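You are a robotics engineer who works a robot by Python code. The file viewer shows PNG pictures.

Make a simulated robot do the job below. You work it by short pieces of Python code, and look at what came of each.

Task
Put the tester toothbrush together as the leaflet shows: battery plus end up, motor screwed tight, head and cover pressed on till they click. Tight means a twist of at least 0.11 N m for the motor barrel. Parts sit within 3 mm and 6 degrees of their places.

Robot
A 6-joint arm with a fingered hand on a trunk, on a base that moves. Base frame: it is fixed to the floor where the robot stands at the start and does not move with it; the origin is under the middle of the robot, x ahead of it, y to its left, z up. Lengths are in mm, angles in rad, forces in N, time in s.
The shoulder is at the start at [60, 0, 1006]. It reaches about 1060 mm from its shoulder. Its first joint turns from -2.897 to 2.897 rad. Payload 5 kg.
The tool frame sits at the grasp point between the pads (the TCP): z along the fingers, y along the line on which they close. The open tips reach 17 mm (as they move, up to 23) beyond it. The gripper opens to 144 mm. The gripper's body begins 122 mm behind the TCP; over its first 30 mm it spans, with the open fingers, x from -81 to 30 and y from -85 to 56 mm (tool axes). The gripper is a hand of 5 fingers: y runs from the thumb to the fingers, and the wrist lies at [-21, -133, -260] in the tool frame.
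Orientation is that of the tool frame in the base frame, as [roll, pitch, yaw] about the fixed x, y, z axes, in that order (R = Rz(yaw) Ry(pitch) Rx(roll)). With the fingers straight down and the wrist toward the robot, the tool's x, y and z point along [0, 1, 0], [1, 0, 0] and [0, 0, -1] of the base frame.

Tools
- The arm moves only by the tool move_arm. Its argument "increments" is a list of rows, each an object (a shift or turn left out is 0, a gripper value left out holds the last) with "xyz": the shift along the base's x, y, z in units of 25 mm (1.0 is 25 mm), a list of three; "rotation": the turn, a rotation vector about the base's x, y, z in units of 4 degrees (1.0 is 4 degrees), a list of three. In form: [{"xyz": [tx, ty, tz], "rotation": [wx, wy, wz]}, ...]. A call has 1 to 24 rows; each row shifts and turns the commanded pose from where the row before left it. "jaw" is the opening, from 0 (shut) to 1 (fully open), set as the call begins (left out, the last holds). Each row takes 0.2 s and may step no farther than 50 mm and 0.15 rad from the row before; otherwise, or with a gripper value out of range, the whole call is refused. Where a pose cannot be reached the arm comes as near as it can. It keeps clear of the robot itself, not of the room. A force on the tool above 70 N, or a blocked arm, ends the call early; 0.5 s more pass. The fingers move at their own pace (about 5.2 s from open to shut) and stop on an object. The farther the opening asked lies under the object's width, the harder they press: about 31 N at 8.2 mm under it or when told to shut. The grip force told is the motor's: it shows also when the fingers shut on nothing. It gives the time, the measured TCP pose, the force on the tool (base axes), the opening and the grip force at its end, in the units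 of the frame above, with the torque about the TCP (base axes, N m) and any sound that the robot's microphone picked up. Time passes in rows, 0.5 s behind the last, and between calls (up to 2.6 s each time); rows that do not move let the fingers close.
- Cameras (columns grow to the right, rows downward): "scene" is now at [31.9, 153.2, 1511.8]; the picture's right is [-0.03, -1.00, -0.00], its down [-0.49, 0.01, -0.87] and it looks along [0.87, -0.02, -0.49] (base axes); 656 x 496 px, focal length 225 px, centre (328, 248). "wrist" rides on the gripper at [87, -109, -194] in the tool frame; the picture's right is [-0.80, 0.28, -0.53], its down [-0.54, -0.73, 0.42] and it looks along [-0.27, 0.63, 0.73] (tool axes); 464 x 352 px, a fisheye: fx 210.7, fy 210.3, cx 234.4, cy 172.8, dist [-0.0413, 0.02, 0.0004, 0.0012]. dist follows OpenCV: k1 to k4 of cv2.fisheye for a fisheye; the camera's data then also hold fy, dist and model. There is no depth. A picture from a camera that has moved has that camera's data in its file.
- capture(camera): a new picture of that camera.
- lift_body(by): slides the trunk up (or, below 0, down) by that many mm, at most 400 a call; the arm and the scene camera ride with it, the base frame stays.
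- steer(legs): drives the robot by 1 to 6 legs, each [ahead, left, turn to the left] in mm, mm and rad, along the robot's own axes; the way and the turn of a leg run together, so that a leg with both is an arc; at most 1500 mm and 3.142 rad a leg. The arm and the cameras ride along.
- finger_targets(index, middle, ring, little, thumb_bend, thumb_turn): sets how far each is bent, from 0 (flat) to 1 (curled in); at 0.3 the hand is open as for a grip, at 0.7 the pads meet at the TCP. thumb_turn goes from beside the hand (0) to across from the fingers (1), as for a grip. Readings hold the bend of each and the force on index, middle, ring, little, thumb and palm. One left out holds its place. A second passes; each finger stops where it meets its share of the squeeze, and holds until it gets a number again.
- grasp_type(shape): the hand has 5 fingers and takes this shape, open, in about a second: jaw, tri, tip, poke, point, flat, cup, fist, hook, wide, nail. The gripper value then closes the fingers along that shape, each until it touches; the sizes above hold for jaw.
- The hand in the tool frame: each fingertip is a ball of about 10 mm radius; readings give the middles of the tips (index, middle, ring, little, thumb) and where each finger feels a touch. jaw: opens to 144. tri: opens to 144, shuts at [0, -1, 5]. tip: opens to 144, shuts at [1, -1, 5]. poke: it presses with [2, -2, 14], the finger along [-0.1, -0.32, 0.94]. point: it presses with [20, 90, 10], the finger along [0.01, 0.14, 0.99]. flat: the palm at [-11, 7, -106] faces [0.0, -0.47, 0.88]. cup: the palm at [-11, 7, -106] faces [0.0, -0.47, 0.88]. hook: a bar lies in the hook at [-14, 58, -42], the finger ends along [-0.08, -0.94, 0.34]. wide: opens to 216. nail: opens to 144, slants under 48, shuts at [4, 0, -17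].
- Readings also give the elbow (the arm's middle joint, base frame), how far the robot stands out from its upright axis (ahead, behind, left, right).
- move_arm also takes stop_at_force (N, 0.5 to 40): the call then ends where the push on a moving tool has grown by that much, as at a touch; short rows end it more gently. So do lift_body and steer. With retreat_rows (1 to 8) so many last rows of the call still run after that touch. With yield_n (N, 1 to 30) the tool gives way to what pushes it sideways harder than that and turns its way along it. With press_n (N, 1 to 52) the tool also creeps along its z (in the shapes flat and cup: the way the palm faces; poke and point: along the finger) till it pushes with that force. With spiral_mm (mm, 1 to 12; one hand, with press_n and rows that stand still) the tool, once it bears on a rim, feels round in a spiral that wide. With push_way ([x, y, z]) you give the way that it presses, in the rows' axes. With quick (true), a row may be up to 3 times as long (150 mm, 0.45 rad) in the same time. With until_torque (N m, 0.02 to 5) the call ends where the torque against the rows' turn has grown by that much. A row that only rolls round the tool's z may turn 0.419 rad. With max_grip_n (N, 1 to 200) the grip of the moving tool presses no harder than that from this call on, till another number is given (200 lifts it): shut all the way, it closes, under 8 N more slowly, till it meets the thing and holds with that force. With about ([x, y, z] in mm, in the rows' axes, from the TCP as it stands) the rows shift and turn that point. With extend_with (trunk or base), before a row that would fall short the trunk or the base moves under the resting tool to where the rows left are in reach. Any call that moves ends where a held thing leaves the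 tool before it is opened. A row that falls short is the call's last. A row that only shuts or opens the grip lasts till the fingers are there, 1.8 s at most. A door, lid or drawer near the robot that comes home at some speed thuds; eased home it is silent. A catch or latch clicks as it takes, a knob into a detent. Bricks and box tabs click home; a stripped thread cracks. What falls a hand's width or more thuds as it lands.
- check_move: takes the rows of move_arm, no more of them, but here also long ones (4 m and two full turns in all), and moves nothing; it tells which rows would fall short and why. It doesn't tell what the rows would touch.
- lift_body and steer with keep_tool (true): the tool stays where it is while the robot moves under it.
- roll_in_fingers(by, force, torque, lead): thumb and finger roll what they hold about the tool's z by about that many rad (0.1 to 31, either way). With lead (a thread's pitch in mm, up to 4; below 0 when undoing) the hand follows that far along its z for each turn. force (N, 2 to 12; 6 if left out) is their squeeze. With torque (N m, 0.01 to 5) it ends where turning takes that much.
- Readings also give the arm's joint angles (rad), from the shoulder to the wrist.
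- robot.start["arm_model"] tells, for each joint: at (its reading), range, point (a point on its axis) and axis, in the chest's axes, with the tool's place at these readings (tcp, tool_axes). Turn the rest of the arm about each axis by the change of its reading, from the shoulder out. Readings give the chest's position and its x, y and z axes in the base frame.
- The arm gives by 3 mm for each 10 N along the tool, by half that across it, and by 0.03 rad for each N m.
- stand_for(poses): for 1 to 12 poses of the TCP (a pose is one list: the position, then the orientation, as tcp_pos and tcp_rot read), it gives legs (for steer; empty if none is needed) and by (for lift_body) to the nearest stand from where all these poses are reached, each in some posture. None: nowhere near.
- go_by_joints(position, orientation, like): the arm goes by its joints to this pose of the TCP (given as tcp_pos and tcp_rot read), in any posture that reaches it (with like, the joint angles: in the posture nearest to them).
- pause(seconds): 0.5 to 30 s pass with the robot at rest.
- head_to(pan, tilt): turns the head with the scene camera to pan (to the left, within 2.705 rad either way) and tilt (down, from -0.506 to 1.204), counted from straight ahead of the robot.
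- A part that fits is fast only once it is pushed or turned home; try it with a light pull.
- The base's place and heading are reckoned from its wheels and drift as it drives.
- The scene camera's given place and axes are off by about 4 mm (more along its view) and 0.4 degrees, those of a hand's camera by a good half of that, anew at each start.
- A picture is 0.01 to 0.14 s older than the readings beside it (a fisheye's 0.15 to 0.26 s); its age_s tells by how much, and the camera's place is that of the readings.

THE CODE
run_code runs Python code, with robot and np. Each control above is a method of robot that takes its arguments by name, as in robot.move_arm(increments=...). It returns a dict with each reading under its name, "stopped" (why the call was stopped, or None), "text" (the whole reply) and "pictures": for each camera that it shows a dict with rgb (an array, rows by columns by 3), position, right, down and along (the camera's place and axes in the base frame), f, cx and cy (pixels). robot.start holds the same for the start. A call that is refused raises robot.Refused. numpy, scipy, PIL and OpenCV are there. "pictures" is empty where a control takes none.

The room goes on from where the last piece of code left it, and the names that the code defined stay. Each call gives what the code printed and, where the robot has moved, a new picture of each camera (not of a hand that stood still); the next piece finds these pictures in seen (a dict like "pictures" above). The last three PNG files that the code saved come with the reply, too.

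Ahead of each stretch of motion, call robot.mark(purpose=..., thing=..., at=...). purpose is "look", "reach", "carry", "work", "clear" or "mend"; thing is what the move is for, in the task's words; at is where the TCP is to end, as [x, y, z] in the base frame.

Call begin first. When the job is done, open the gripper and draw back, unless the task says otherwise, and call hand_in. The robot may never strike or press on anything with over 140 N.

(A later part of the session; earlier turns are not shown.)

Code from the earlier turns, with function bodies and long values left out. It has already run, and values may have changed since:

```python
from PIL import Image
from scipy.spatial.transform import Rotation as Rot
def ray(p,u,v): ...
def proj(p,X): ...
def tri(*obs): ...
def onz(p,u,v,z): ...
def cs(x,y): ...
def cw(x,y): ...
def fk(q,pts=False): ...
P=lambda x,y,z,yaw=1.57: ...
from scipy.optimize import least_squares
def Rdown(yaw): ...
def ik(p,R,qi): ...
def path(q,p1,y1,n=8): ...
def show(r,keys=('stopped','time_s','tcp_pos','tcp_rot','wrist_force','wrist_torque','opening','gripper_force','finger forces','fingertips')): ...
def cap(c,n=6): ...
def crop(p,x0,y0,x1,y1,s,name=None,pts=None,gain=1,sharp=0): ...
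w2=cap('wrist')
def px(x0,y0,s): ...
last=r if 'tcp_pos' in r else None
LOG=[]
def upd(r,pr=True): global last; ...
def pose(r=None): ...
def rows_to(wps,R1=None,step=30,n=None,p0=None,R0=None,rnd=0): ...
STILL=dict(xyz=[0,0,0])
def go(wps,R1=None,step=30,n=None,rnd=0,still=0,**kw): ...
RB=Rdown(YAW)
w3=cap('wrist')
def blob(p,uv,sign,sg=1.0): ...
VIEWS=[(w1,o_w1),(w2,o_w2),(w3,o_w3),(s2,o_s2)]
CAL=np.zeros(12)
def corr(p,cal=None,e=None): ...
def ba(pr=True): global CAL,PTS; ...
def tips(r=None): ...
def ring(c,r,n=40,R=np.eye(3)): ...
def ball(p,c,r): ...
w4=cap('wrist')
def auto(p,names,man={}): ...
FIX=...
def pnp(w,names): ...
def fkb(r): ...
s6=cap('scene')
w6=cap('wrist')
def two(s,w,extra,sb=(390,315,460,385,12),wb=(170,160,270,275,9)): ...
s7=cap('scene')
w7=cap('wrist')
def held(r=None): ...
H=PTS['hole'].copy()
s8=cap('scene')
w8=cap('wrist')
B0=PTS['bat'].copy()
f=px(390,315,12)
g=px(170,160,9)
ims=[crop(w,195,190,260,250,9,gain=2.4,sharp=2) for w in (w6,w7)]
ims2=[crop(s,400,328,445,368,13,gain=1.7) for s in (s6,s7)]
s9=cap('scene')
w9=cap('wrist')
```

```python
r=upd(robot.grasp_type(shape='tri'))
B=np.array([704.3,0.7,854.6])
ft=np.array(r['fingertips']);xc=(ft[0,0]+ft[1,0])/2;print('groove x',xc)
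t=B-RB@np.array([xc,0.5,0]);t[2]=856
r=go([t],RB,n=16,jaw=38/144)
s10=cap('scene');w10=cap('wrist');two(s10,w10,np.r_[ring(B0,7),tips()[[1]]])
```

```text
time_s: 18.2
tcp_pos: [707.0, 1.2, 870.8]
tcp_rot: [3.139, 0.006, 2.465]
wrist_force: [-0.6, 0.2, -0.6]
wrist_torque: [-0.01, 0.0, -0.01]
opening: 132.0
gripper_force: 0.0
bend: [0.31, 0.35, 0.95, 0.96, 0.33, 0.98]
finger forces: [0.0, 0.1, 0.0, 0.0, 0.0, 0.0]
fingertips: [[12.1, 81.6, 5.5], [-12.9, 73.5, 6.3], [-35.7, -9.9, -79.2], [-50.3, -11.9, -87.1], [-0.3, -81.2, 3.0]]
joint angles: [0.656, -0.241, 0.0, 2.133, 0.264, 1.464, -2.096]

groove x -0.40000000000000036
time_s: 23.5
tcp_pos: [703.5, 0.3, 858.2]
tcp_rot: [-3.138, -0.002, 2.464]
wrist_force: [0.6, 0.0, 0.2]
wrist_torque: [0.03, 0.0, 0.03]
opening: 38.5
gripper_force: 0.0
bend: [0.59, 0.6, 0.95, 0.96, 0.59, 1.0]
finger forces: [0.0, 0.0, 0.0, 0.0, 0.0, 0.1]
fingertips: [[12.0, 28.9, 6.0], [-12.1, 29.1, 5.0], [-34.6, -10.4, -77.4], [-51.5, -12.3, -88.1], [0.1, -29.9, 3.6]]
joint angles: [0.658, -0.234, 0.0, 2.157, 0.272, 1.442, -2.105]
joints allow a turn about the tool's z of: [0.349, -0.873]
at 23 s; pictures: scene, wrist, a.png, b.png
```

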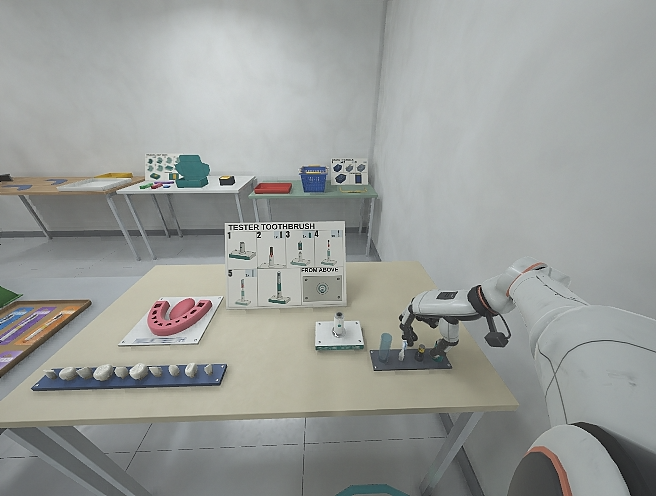

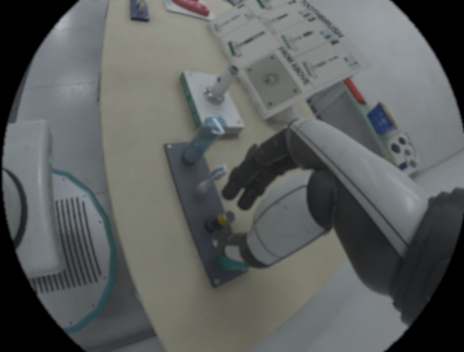

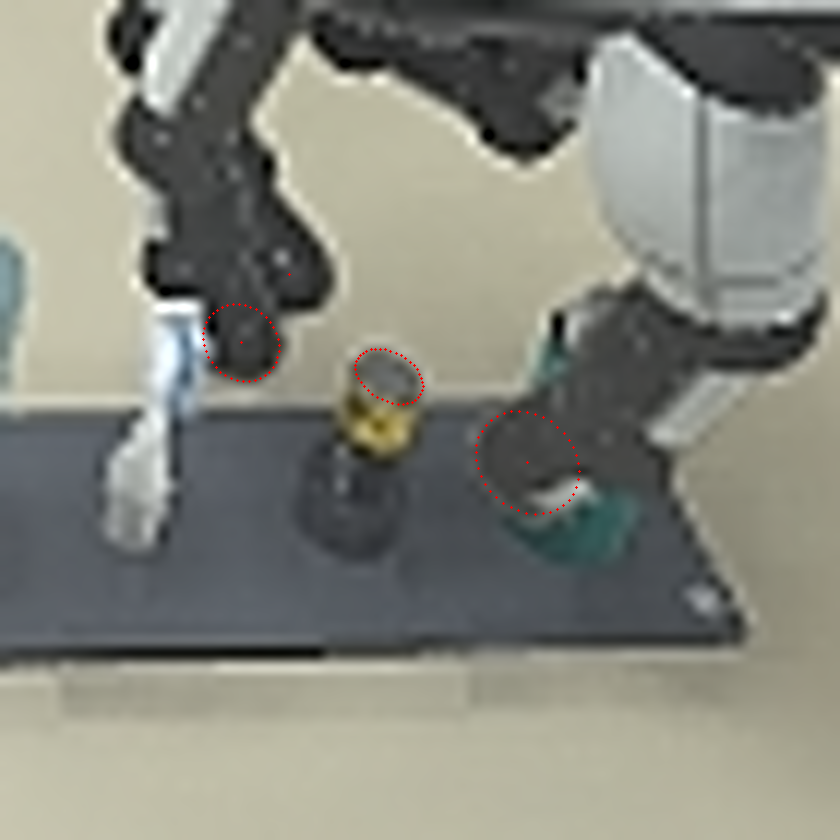

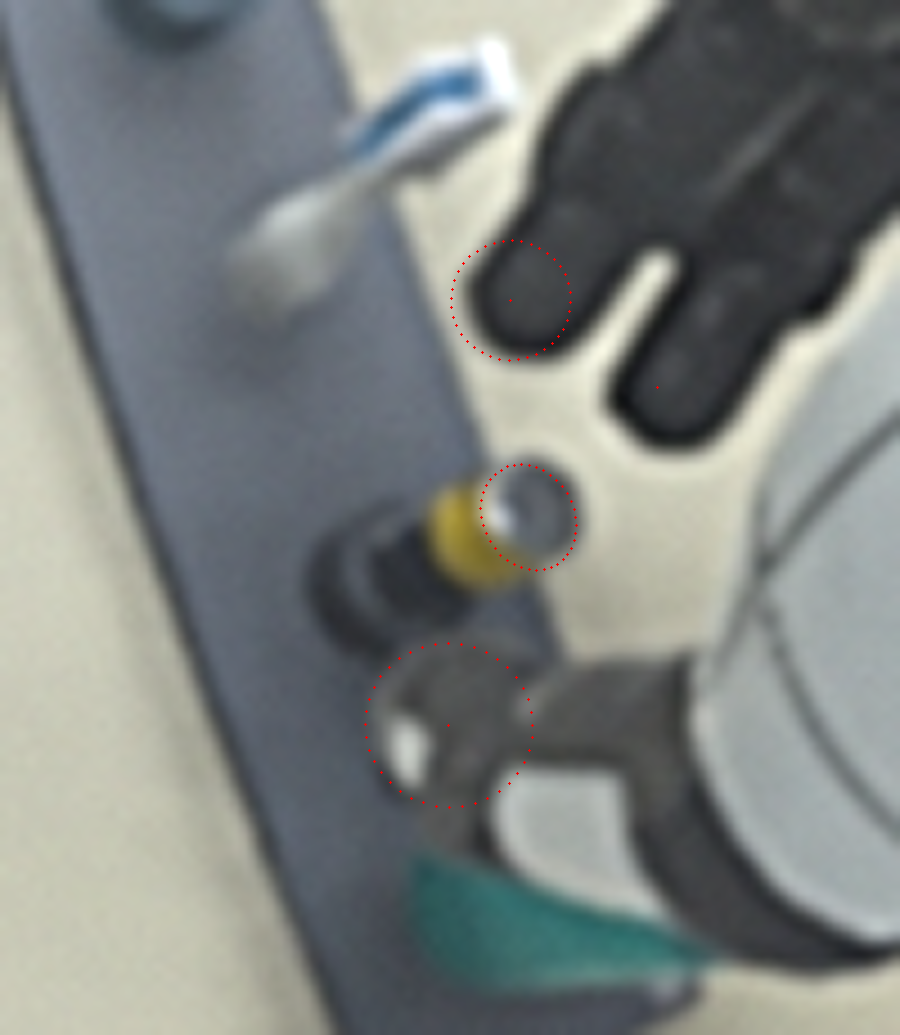

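```python
robot.mark(purpose='reach',thing='battery',at=[703,0,849])
t=B-RB@np.array([-0.7,2.0,0]);t[2]=850
r=go([t],n=2,still=6,jaw=0,max_grip_n=3)
print(fkb(r))
s11=cap('scene');w11=cap('wrist');two(s11,w11,np.r_[ring(B0,7),tips()[[1]]])
```

```text
time_s: 25.5
tcp_pos: [702.4, -0.6, 849.9]
tcp_rot: [-3.138, -0.002, 2.464]
wrist_force: [0.2, -0.2, -0.5]
mean force: [0.08, 0.01, 0.06]
wrist_torque: [-0.04, -0.01, 0.0]
opening: 6.1
gripper_force: 2.8
bend: [0.69, 0.7, 0.98, 0.99, 0.67, 1.0]
finger forces: [1.9, 1.5, 0.0, 0.0, 2.6, 0.1]
fingertips: [[12.0, 12.4, 6.5], [-11.9, 9.0, 4.7], [-34.6, -10.4, -84.6], [-52.3, -11.3, -93.0], [0.8, -15.3, 3.2]]
touch: [[6.0, 6.1, 6.3], [-4.5, 6.9, 4.6], -, -, [1.5, -6.3, 3.8]]
joint angles: [0.663, -0.23, 0.0, 2.175, 0.284, 1.424, -2.117]
joints allow a turn about the tool's z of: [0.349, -0.873]

[701.79   -0.946 851.095]
at 25 s; pictures: scene, wrist, a.png, b.png
```

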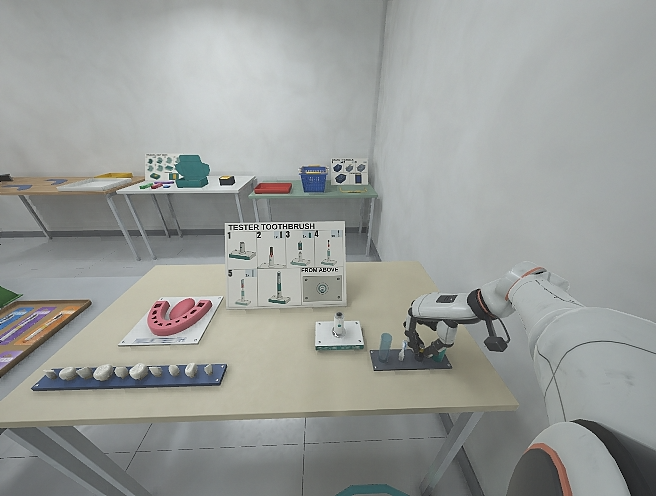

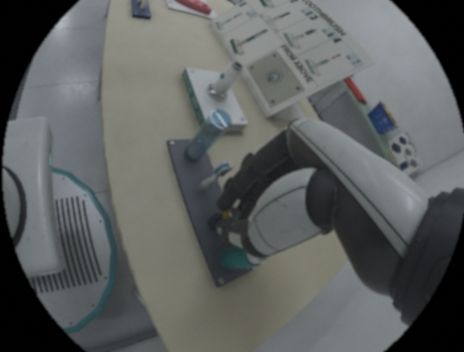

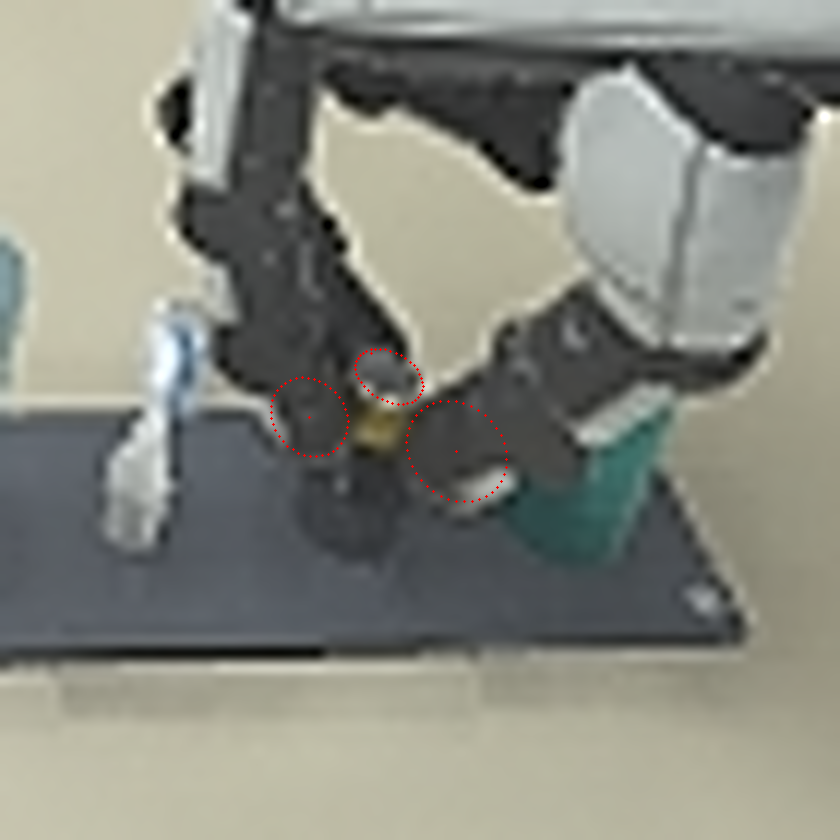

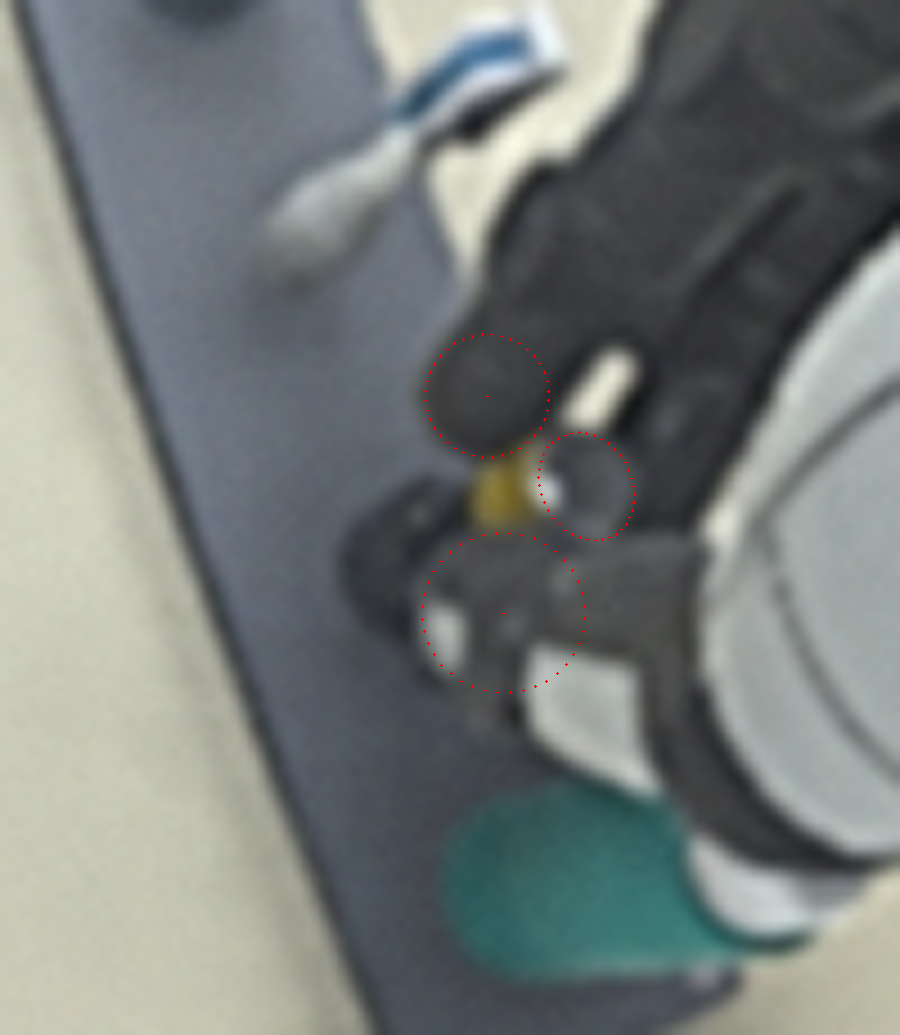

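```python
def held3(r=None):
    r=r or last;f=r['finger forces'];t=r['fingertips'];return f[0]>.6 and f[1]>.6 and f[4]>1 and t[0][0]-t[1][0]<27.5 and not r['stopped']
robot.mark(purpose='carry',thing='battery',at=[760,223,915])
p,R=pose();r=go([p+[0,0,8]],n=3)
s12=cap('scene');w12=cap('wrist');two(s12,w12,np.r_[ring(B0+[0,0,8],7),tips()[[1]]])
```

```text
time_s: 26.6
tcp_pos: [703.6, -0.8, 856.4]
tcp_rot: [-3.138, -0.002, 2.464]
wrist_force: [0.0, 0.1, -0.3]
wrist_torque: [0.02, -0.02, 0.01]
opening: 6.3
gripper_force: 3.2
bend: [0.69, 0.7, 0.99, 1.0, 0.67, 1.0]
finger forces: [1.9, 1.7, 0.1, 0.0, 2.6, 0.1]
fingertips: [[12.0, 12.4, 6.5], [-11.9, 9.0, 4.7], [-34.7, -9.4, -86.0], [-52.1, -9.8, -94.1], [0.8, -15.3, 3.2]]
touch: [[6.0, 5.8, 6.2], [-4.7, 5.8, 4.7], -, -, [0.7, -5.7, 4.4]]
joint angles: [0.663, -0.234, 0.0, 2.159, 0.272, 1.443, -2.11]
joints allow a turn about the tool's z of: [0.349, -0.873]
at 27 s; pictures: scene, wrist, a.png, b.png
```

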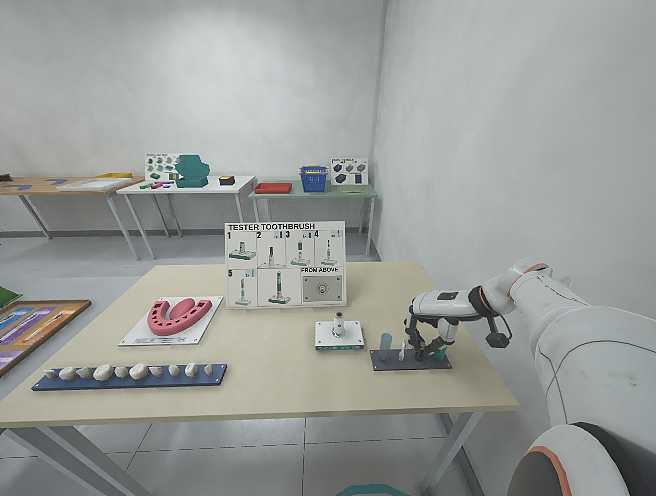

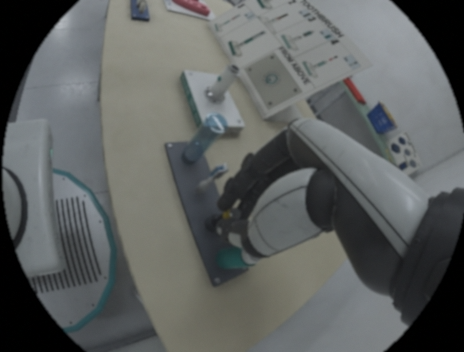

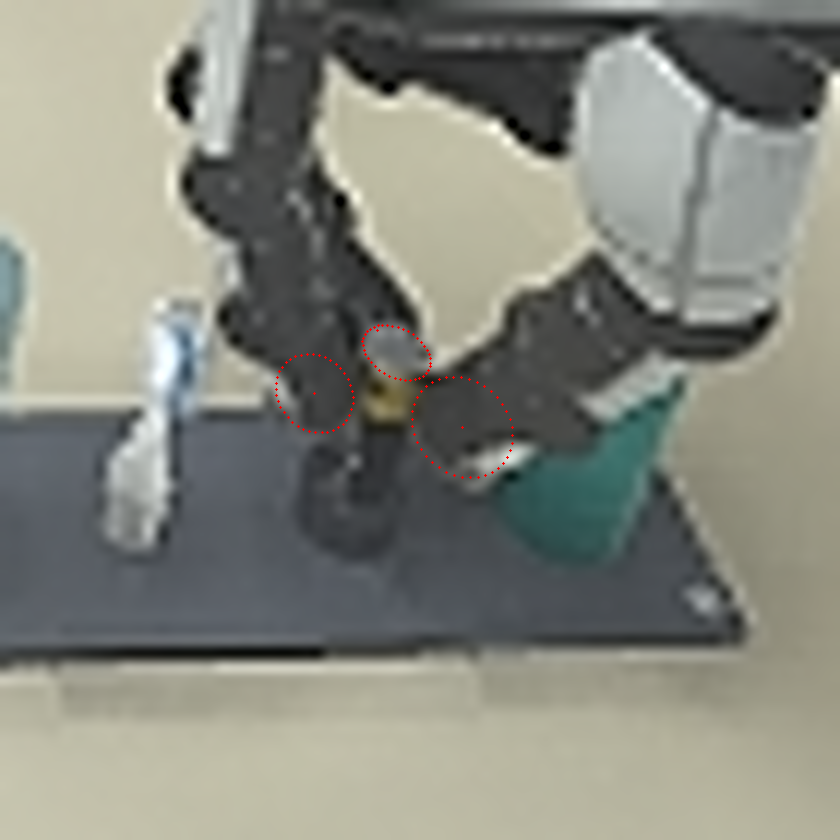

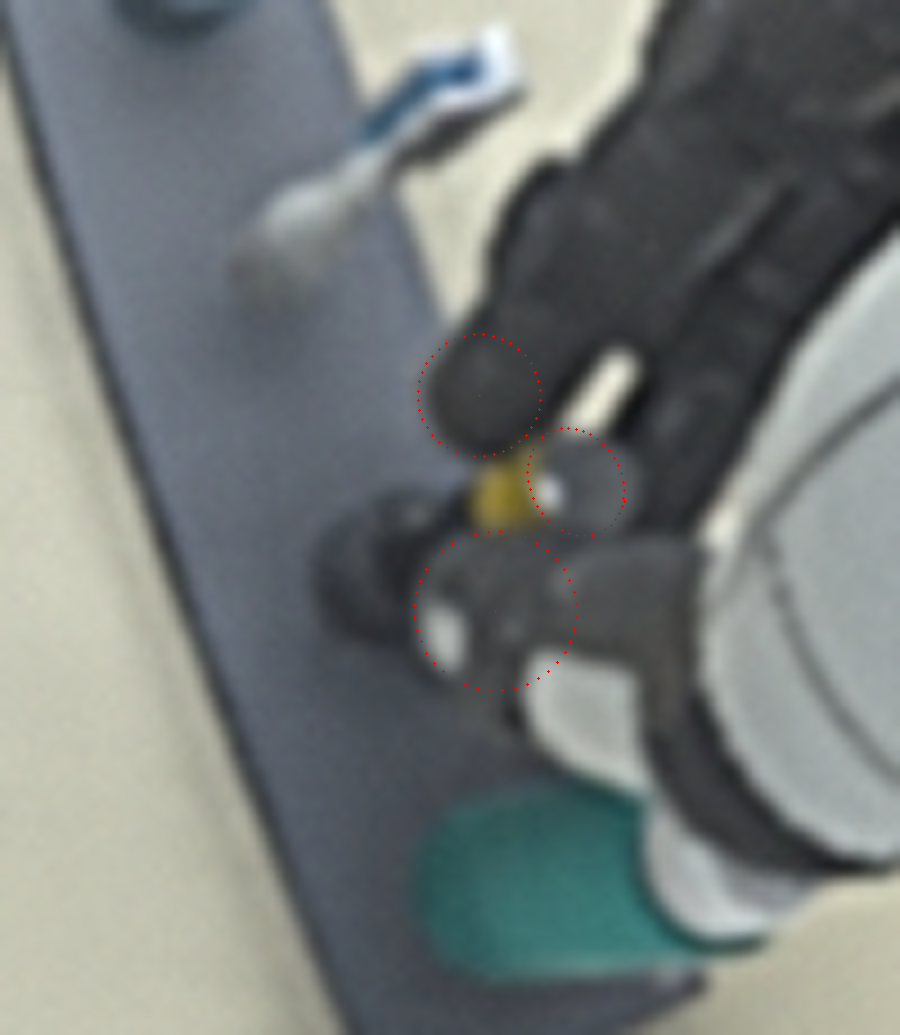

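```python
CMD=np.array([702.6,-0.85,856.6]);CR=RB.copy()
def mv(wps,R1=None,step=30,n=None,rnd=0,still=0,pre=[],**kw):
    global CMD,CR
    p0=CMD+sum([np.array(x['xyz'])*25 for x in pre],np.zeros(3))
    r=upd(robot.move_arm(increments=pre+rows_to(wps,R1,step,n,p0=p0,R0=CR,rnd=rnd)+[STILL]*still,**kw))
    if R1 is not None:CR=R1.copy()
    CMD=np.array(wps[-1],float)
    if r['stopped']: print('STOPPED',r['stopped']);CMD=pose(r)[0]
    print('cmd',CMD,'fk',fkb(r));return r
def dz(z):return dict(xyz=[0,0,z/25])
def camtcp(w):
    M=np.c_[w['right'],w['down'],w['along']];M0=np.c_[w2['right'],w2['down'],w2['along']]
    Mt=np.array([[-0.797,0.2838,-0.5331],[-0.5419,-0.7258,0.4238],[-0.2668,0.6267,0.7322]]).T
    R=M@Mt.T;return w['position']-R@[86.6,-109.2,-194.4],Rot.from_matrix(R).as_euler('xyz')
for w in (w3,w4,w6,w9,w10,w11,w12):print(camtcp(w))
tgt=H-RB@np.array([-0.7,2.0,0]);tgt[2]=949
r=mv([[CMD[0],CMD[1],966],[tgt[0],tgt[1],966],tgt],n=20,rnd=35,still=1,pre=[dz(3),dz(5),dz(7)])
s13=cap('scene');w13=cap('wrist');p,R=pose();r13=last;print(camtcp(w13))
two(s13,w13,np.r_[ring(H,7.5),ring(p+R@[-.7,2,45],7),ring(p+R@[-.7,2,-5],7)],sb=(305,270,375,350,12),wb=(150,160,270,285,8))
_=crop(corr(w13),60,0,400,352,3,'c.png',gain=1.5,sharp=1.5,pts=np.array(list(PTS.values())))
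```

```text
(array([707.636,  -1.747, 912.061]), array([-3.139,  0.003,  2.464]))
(array([703.744,   0.161, 851.998]), array([ 3.138, -0.006,  2.463]))
(array([708.428,   0.839, 847.819]), array([3.138, 0.007, 2.465]))
(array([707.072,  -0.17 , 870.457]), array([3.14 , 0.007, 2.463]))
(array([705.635,   0.148, 856.894]), array([-3.138,  0.   ,  2.465]))
(array([701.972,  -0.956, 848.033]), array([-3.139, -0.001,  2.465]))
(array([703.171,  -1.776, 856.258]), array([-3.14 ,  0.001,  2.462]))
time_s: 31.9
tcp_pos: [756.9, 222.8, 949.6]
tcp_rot: [-3.138, -0.002, 2.463]
wrist_force: [-0.3, 0.3, 0.2]
wrist_torque: [0.05, 0.02, -0.03]
opening: 6.3
gripper_force: 3.1
bend: [0.69, 0.7, 0.99, 1.0, 0.67, 1.0]
finger forces: [1.8, 1.6, 0.1, 0.0, 2.6, 0.0]
fingertips: [[12.0, 12.4, 6.5], [-11.9, 9.0, 4.7], [-34.7, -9.4, -86.0], [-52.1, -9.8, -94.1], [0.8, -15.3, 3.2]]
touch: [[6.7, 6.3, 6.0], [-4.8, 5.6, 5.4], -, -, [0.7, -6.1, 4.1]]
joint angles: [0.002, -0.264, 0.0, 1.96, 0.19, 1.204, -1.297]
joints allow a turn about the tool's z of: [2.967, -1.396]

cmd [758.742 222.878 949.   ] fk [757.56  223.76  950.058]
(array([757.652, 224.037, 948.191]), array([-3.137,  0.001,  2.464]))
at 32 s; pictures: scene, wrist, a.png, b.png, c.png
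```

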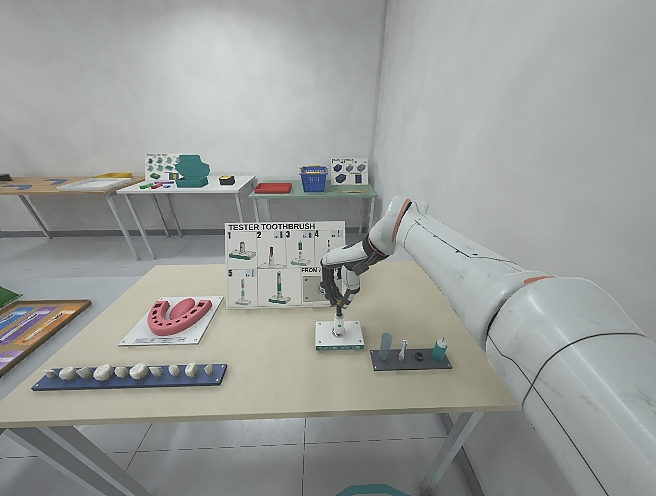

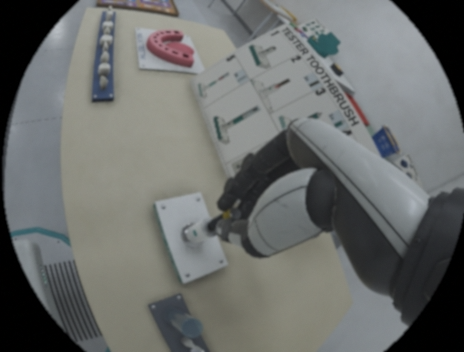

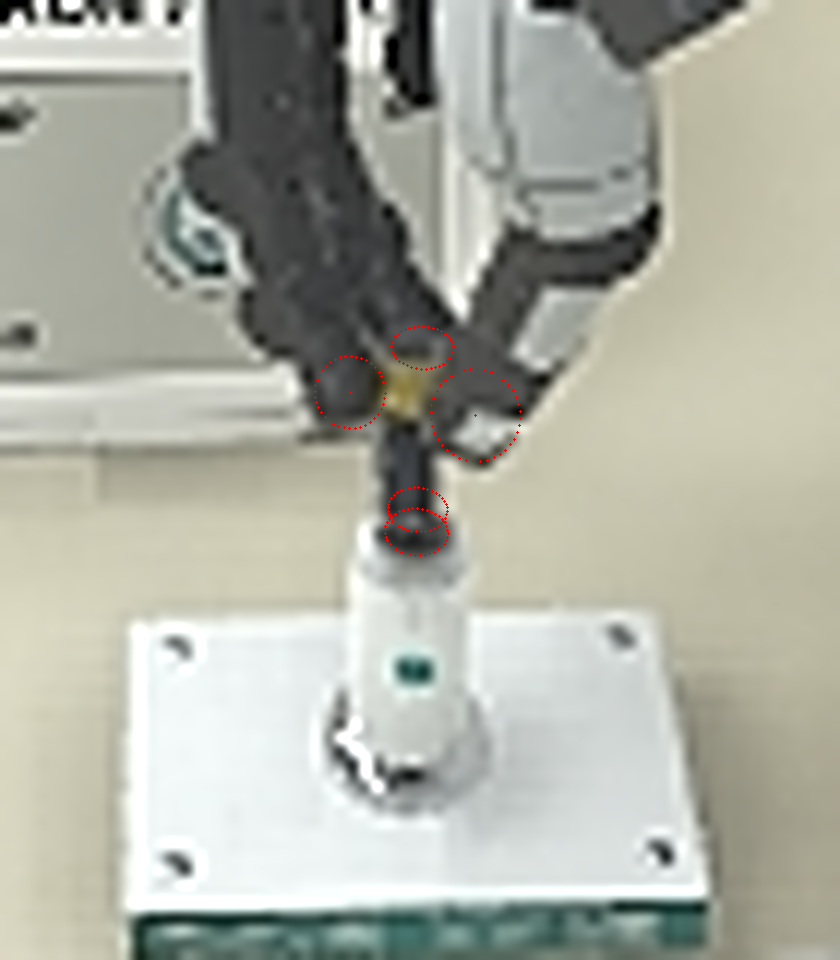

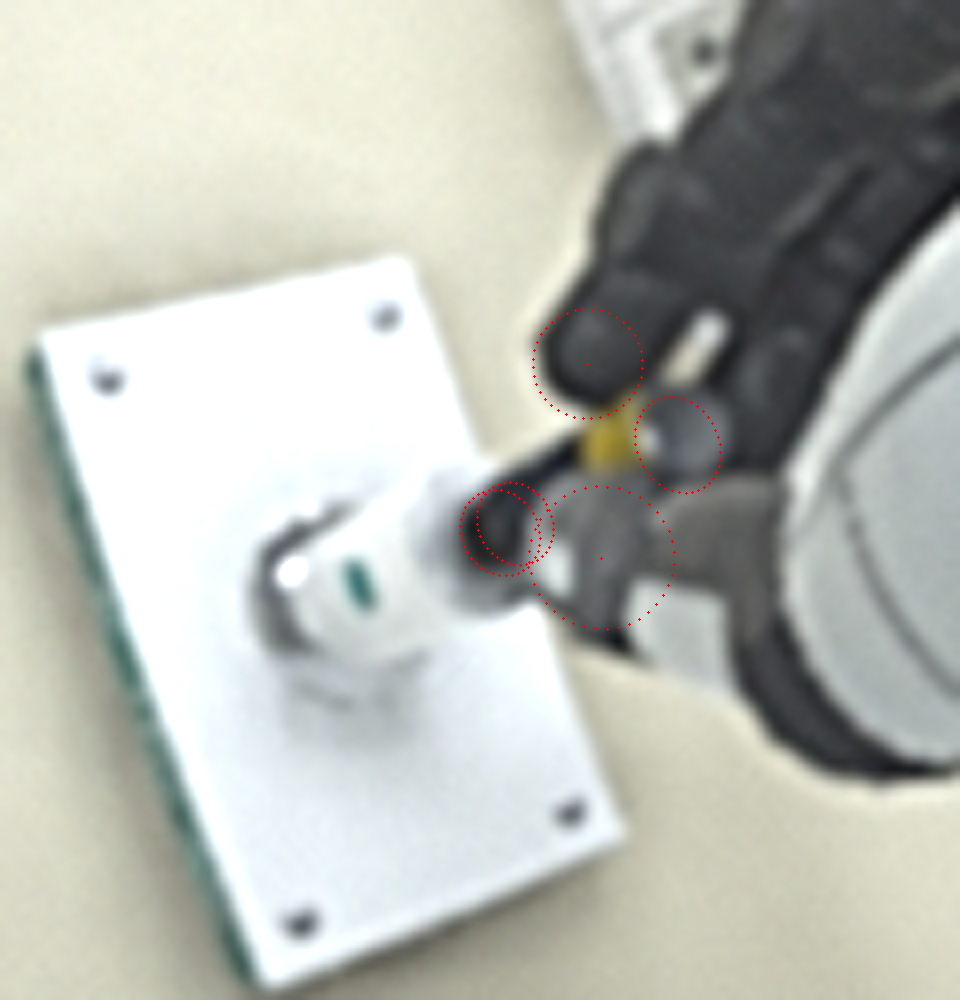

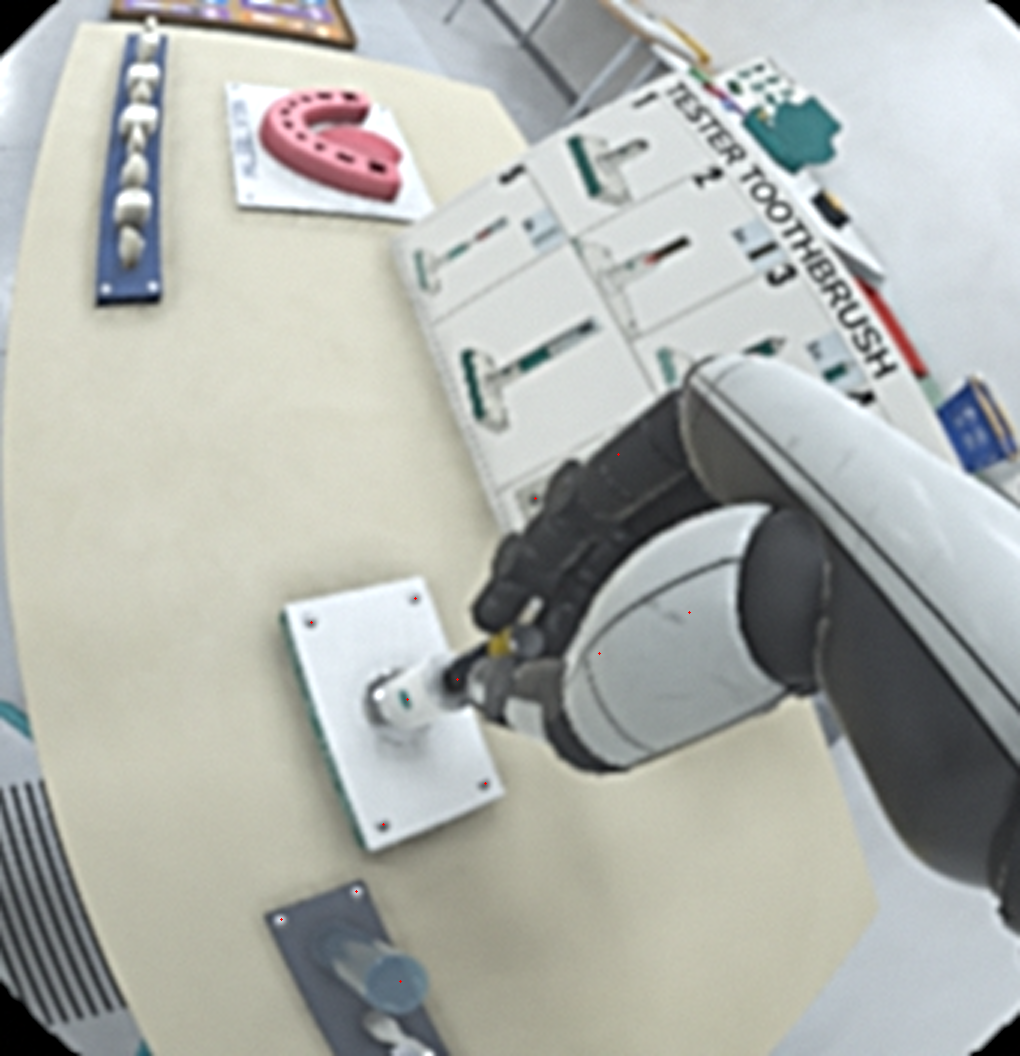

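```python
import inspect
g=px(150,160,8)
o_w13=auto(w13,['SBR','SBL','SFL','SFR','RFL','RBL','L3'],dict(button=g(358,584),cover=px(60,0,3)(399,981)))
VIEWS.append((w13,o_w13))
std=['SBR','RFL','RFR','button','L1','L2','L3','L4'];g=px(170,160,9)
for w,b in ((w6,(554,504)),(w9,(469,547)),(w10,(534,512)),(w11,None)):
    VIEWS.append((w,auto(w,std,dict(bat=g(*b)) if b else {})))
def ba(pr=True):
    global CAL,PTS,VC
    names=sorted({k for _,o in VIEWS for k in o});X0=[PTS[k] if k in PTS else tri(*[(p,*o[k]) for p,o in VIEWS if k in o])[0] for k in names]
    n=len(names);m=len(VIEWS)
    def res(x,det=False):
        cal=x[:12];E=x[12:12+6*m].reshape(m,6);X=dict(zip(names,x[12+6*m:].reshape(n,3)))
        R=[cal/np.array([2.3]*3+[.23]*3+[4,4,6]+[.4]*3),(E/np.array([1.]*3+[.08]*3)).ravel()]
        for (p,o),e in zip(VIEWS,E):
            q=corr(p,cal,e);d=np.atleast_2d(proj(q,[X[k] for k in o]))-np.array(list(o.values()))
            sg=np.array([.17 if k[0] in 'SLR' else .25 if k in('hole','button') else 1.0 if k in('cover','head') else .4 for k in o])*(1 if 'model' in p else 1.5)
            R.append((d/sg[:,None]).ravel())
            if det:print('rms',np.sqrt((d**2).mean()).round(2),e)
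        for p,Xf,uv,sg in FIX: R.append((proj(corr(p,cal),Xf)-uv)/(sg*1.6))
        for c in 'SR':
            z=np.array([X[k][2] for k in names if k[0]==c]);R.append((z-z.mean())/.15)
            R.append((X[c+'FL']+X[c+'BR']-X[c+'FR']-X[c+'BL'])[:2]/.1)
            a=X[c+'FL']-X[c+'FR'];b=X[c+'BR']-X[c+'FR'];R.append([a@b/np.linalg.norm(a)/.1])
        R.append([(X['L1'][2]-X['L2'][2])/.3,(X['L3'][2]-X['L4'][2])/.3])
        R.append(((X['SFL']+X['SBR'])/2-X['hole'])[:2]/.2)
        return np.concatenate(R)
    r=least_squares(res,np.r_[CAL,np.zeros(6*m),np.ravel(X0)],loss='soft_l1',f_scale=2)
    CAL=r.x[:12];PTS=dict(zip(names,r.x[12+6*m:].reshape(n,3)))
    VC={id(p):corr(p,CAL,e) for (p,o),e in zip(VIEWS,r.x[12:12+6*m].reshape(m,6))}
    sd=np.sqrt(np.diag(np.linalg.pinv(r.jac.T@r.jac)))
    if pr:
        res(r.x,True);print('cal',CAL,r.cost)
        for k,s in zip(names,sd[12+6*m:].reshape(n,3)):print(k,PTS[k].round(1),s.round(1))
ba()
def M_(q):return np.c_[q['right'],q['down'],q['along']]
def carry(qa,qb,X): return qb['position']+M_(qb)@np.linalg.solve(M_(qa),X-qa['position'])
qa,qb=VC[id(w11)],VC[id(w13)]
top=carry(qa,qb,PTS['bat']);bot=carry(qa,qb,PTS['bat']-[0,0,50]);H=PTS['hole'];print(top,bot,H,bot-H)
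qs=pnp(s13,['SBR','SBL','SFL','SFR','RFL','RFR','button','L1','L3'])
ex=np.r_[ring(H,10),ring(top,7),ring(bot,7)]
crop(qs,322,290,358,335,20,'a.png',pts=ex);_=crop(qb,185,200,250,250,16,'b.png',pts=ex,gain=1.6,sharp=1.5)
```

```text
rms 0.16 [-0.127 -0.459 -0.144  0.021 -0.034 -0.087]
rms 0.36 [-0.403  0.742 -0.669  0.008 -0.055 -0.037]
rms 0.19 [ 0.032 -0.132 -0.339 -0.022 -0.01   0.145]
rms 0.24 [ 0.304 -0.107  0.108  0.011  0.004 -0.006]
rms 0.22 [ 0.36  -0.117  0.799 -0.061 -0.04  -0.113]
rms 0.14 [ 0.608 -0.13  -0.108  0.004 -0.    -0.008]
rms 0.13 [-0.601  0.442  0.779  0.035  0.072  0.094]
rms 0.15 [ 0.304 -0.377  0.201  0.014 -0.015 -0.041]
rms 0.07 [-0.685  0.482 -1.362 -0.017  0.002  0.043]
rms 0.11 [0.422 0.027 0.453 0.012 0.052 0.018]
cal [ 1.409  0.466 -1.199  0.063 -0.232 -0.072  3.076  1.401  2.707 -0.087 -0.084  0.074] 62.73225553279776
L1 [923.6 349.3 887.5] [2.3 1.9 2.1]
L2 [937.5 235.1 887.4] [2.2 1.6 2.1]
L3 [889.7 343.8 832.1] [2.2 1.8 2.2]
L4 [903.5 230.  832.2] [2.1 1.5 2.2]
RBL [713.5 127.6 805.2] [1.4 1.  2. ]
RBR [734.7 -67.7 805.1] [1.4 0.9 2. ]
RFL [668.2 122.6 805.1] [1.3 1.  2. ]
RFR [689.5 -72.7 805.2] [1.2 0.8 2. ]
SBL [787.  284.3 822.2] [1.7 1.4 2. ]
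SBR [799.7 169.  822.1] [1.6 1.1 2. ]
SFL [721.  277.  822.1] [1.5 1.4 2. ]
SFR [733.8 161.6 822.2] [1.4 1.1 2. ]
bat [703.6   0.5 855.2] [1.6 0.9 2.4]
button [747.2 222.9 865. ] [1.5 1.2 1.9]
cover [695.1 100.8 893. ] [1.7 1.4 2.4]
head [699.8  50.8 879.5] [3.1 2.8 5.1]
hole [760.2 223.1 895.8] [1.6 1.2 1.9]
shaft [709.8 -49.5 884.8] [1.7 0.9 2.7]
[758.972 225.464 955.816] [758.953 225.305 905.817] [760.196 223.124 895.844] [-1.243  2.181  9.973]
pnp shift [ 1.106 -1.178 -0.191] [-0.026 -0.084  0.028] rms 0.21443762653542284
at 32 s; pictures: a.png, b.png
```

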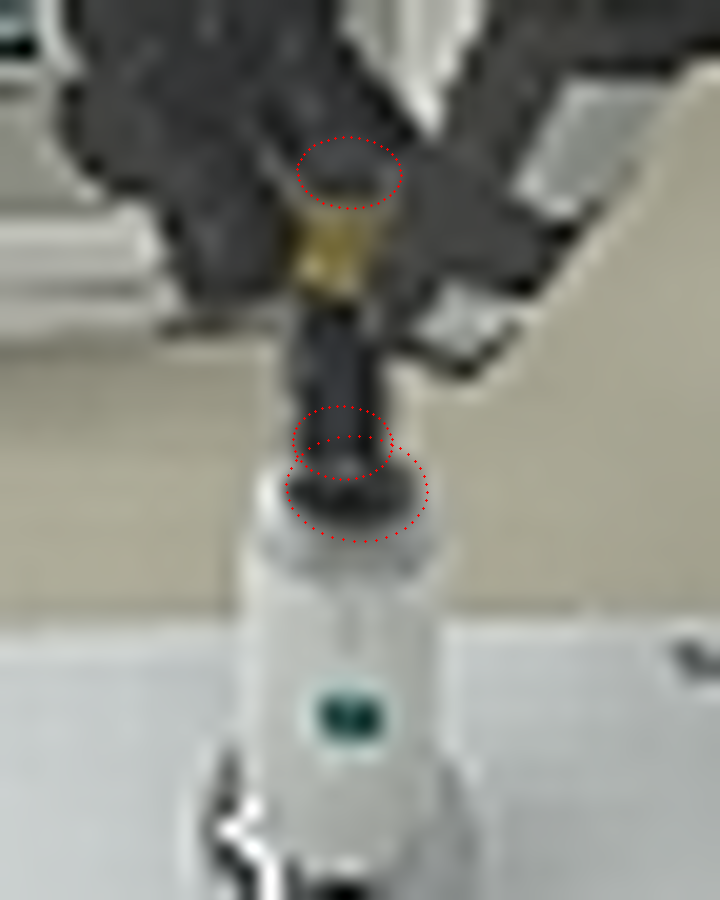

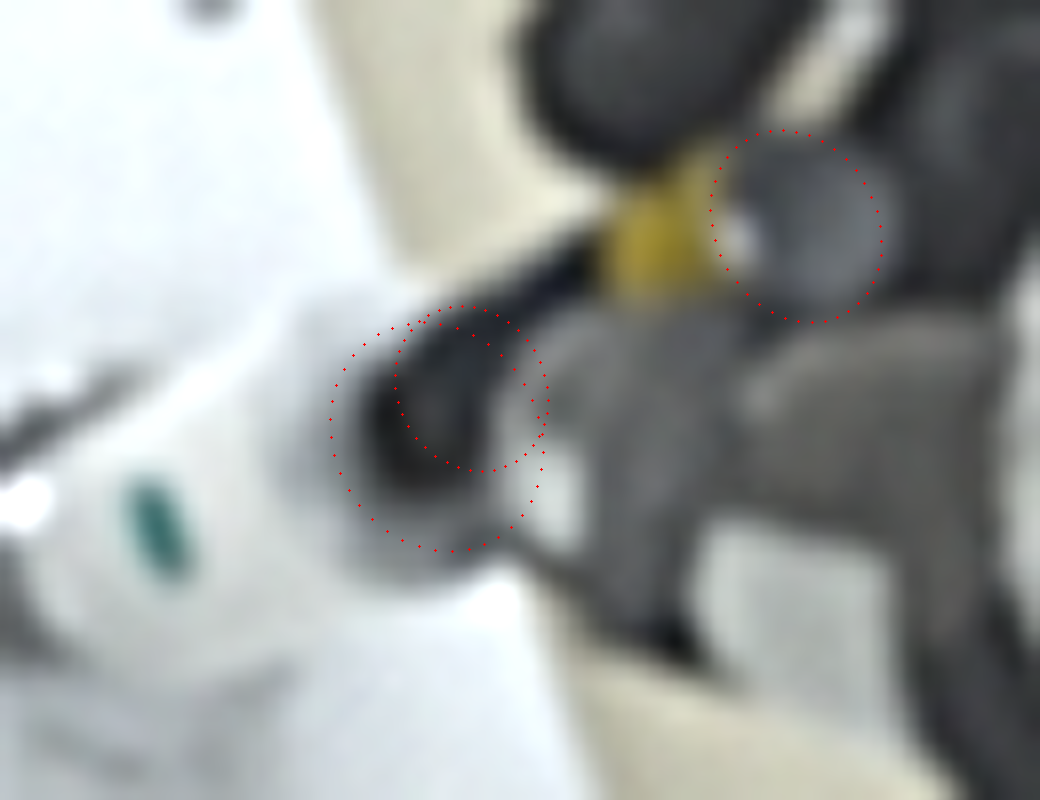

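```python
r=mv([CMD+[1.2,-2.1,-8]],n=3,still=1)
SN=['SBR','SBL','SFL','SFR','RFL','RBL','button'];SS=['SBR','SBL','SFL','SFR','RFL','RFR','button','L1','L3']
s14=cap('scene');w14=cap('wrist');qb=pnp(w14,SN);qs=pnp(s14,SS)
top=carry(qa,qb,PTS['bat']);bot=carry(qa,qb,PTS['bat']-[0,0,50]);print(top-H,bot-H)
ex=np.r_[ring(H,10),ring(top,7),ring(bot,7)]
crop(qs,322,290,358,335,20,'a.png',pts=ex);_=crop(qb,185,200,250,250,16,'b.png',pts=ex,gain=1.6,sharp=1.5)
```

```text
time_s: 33.3
tcp_pos: [757.2, 221.7, 942.5]
tcp_rot: [-3.138, -0.001, 2.461]
wrist_force: [0.0, 0.1, 0.3]
wrist_torque: [-0.02, -0.04, -0.02]
opening: 6.3
gripper_force: 3.6
bend: [0.69, 0.7, 0.99, 1.0, 0.67, 1.0]
finger forces: [1.9, 1.6, 0.1, 0.1, 2.6, 0.1]
fingertips: [[12.0, 12.4, 6.5], [-11.9, 9.0, 4.7], [-34.7, -9.4, -86.0], [-52.1, -9.8, -94.1], [0.8, -15.3, 3.2]]
touch: [[6.4, 5.9, 6.2], [-4.5, 5.9, 5.0], -, -, [0.5, -5.2, 4.2]]
joint angles: [0.009, -0.262, 0.0, 1.976, 0.202, 1.19, -1.311]
joints allow a turn about the tool's z of: [2.967, -1.396]

cmd [759.942 220.778 941.   ] fk [758.082 220.949 942.608]
pnp shift [2.813 1.406 0.712] [-0.242 -0.241 -0.096] rms 0.12720361686939693
pnp shift [ 1.29  -1.146 -0.354] [-0.028 -0.093  0.032] rms 0.21292664490966973
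[ 0.793  0.832 52.803] [0.537 0.543 2.804]
at 33 s; pictures: scene, wrist, a.png, b.png
```

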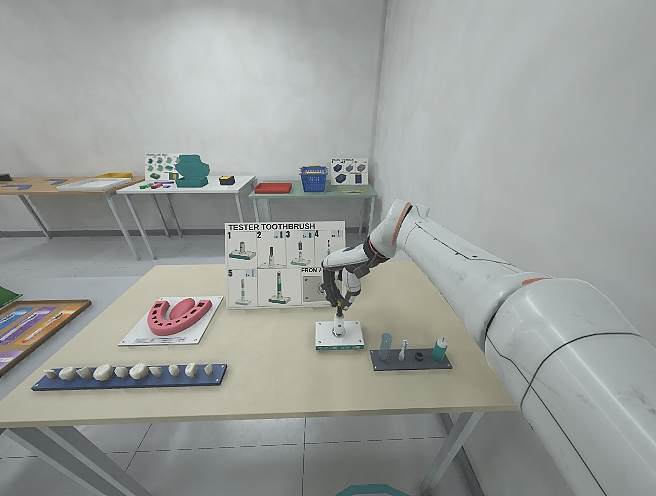

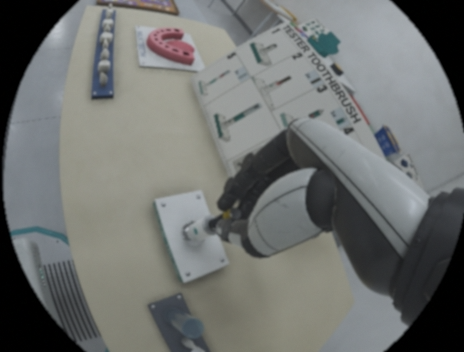

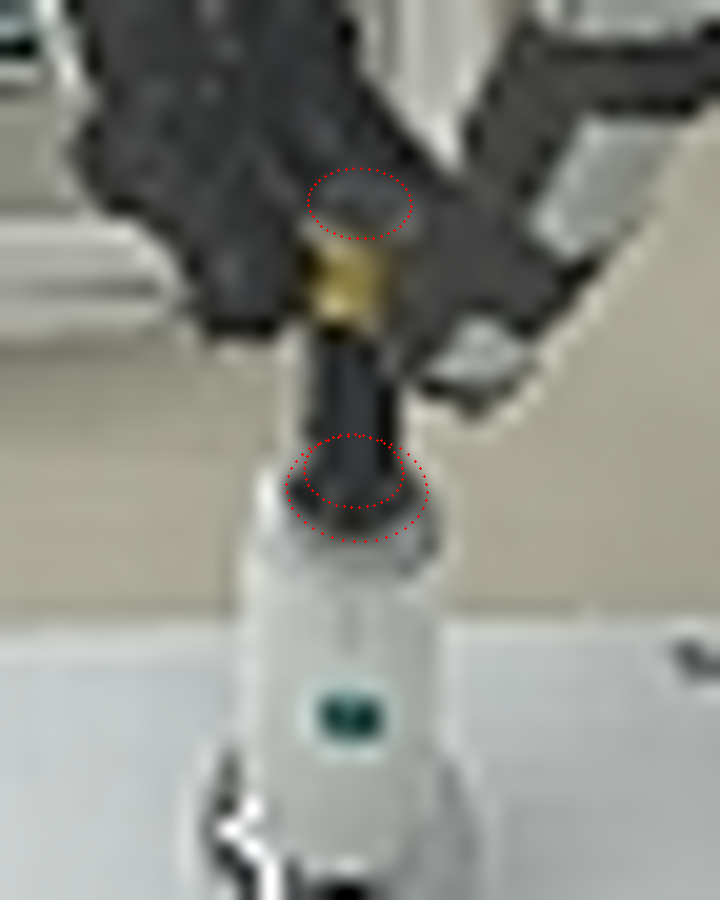

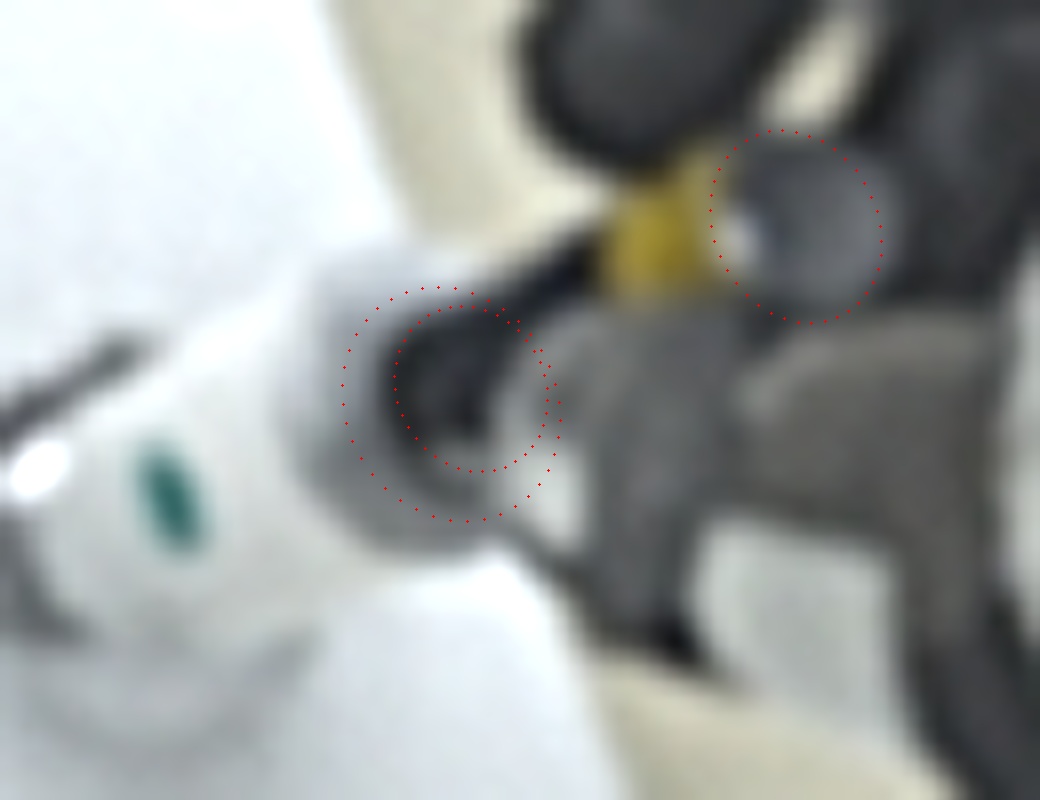

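```python
r=mv([CMD+[0,-.3,-29]],n=7,pre=[dict(xyz=[0,-.3/25,-1.5/25]),dz(-1.5),dz(-1.5),dz(-1.5)],stop_at_force=2)
s15=cap('scene');w15=cap('wrist');qb=pnp(w15,SN);qs=pnp(s15,SS)
top=carry(qa,qb,PTS['bat']);bot=carry(qa,qb,PTS['bat']-[0,0,50]);print(top-H,bot-H)
ex=np.r_[ring(H,10),ring(top,7)]
crop(qs,322,290,358,335,20,'a.png',pts=ex);_=crop(qb,185,200,250,250,16,'b.png',pts=ex,gain=1.6,sharp=1.5)
```

```text
time_s: 34.8
tcp_pos: [759.1, 221.0, 938.7]
tcp_rot: [-3.138, -0.003, 2.461]
wrist_force: [-0.1, -0.2, -0.7]
wrist_torque: [0.02, 0.01, 0.02]
opening: 6.8
gripper_force: 3.5
bend: [0.69, 0.7, 0.99, 1.0, 0.67, 1.0]
finger forces: [2.1, 1.7, 0.0, 0.1, 2.7, 0.0]
fingertips: [[12.0, 11.4, 5.3], [-11.9, 9.0, 4.7], [-34.7, -9.4, -86.0], [-52.1, -9.8, -94.1], [0.8, -15.3, 3.2]]
touch: [[6.2, 5.5, 4.5], [-5.1, 6.3, 4.8], -, -, [1.4, -6.0, 3.7]]
joint angles: [0.01, -0.257, 0.0, 1.979, 0.209, 1.183, -1.316]
joints allow a turn about the tool's z of: [2.967, -1.396]
stopped in row 5: the force on the tool changed by as much as was asked; the commanded pose now lies on the row's line, as far along as the tool got

STOPPED stopped in row 5: the force on the tool changed by as much as was asked; the commanded pose now lies on the row's line, as far along as the tool got
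cmd [759.1 221.  938.7] fk [759.539 221.138 939.716]
pnp shift [ 0.77  -1.404  1.067] [ 0.37  -0.225  0.119] rms 0.12077483055030738
pnp shift [ 1.202 -1.159 -0.204] [-0.023 -0.09   0.034] rms 0.21700888943093852
[ 1.447 -1.94  50.   ] [ 1.266 -1.723  0.002]
at 35 s; pictures: scene, wrist, a.png, b.png
```

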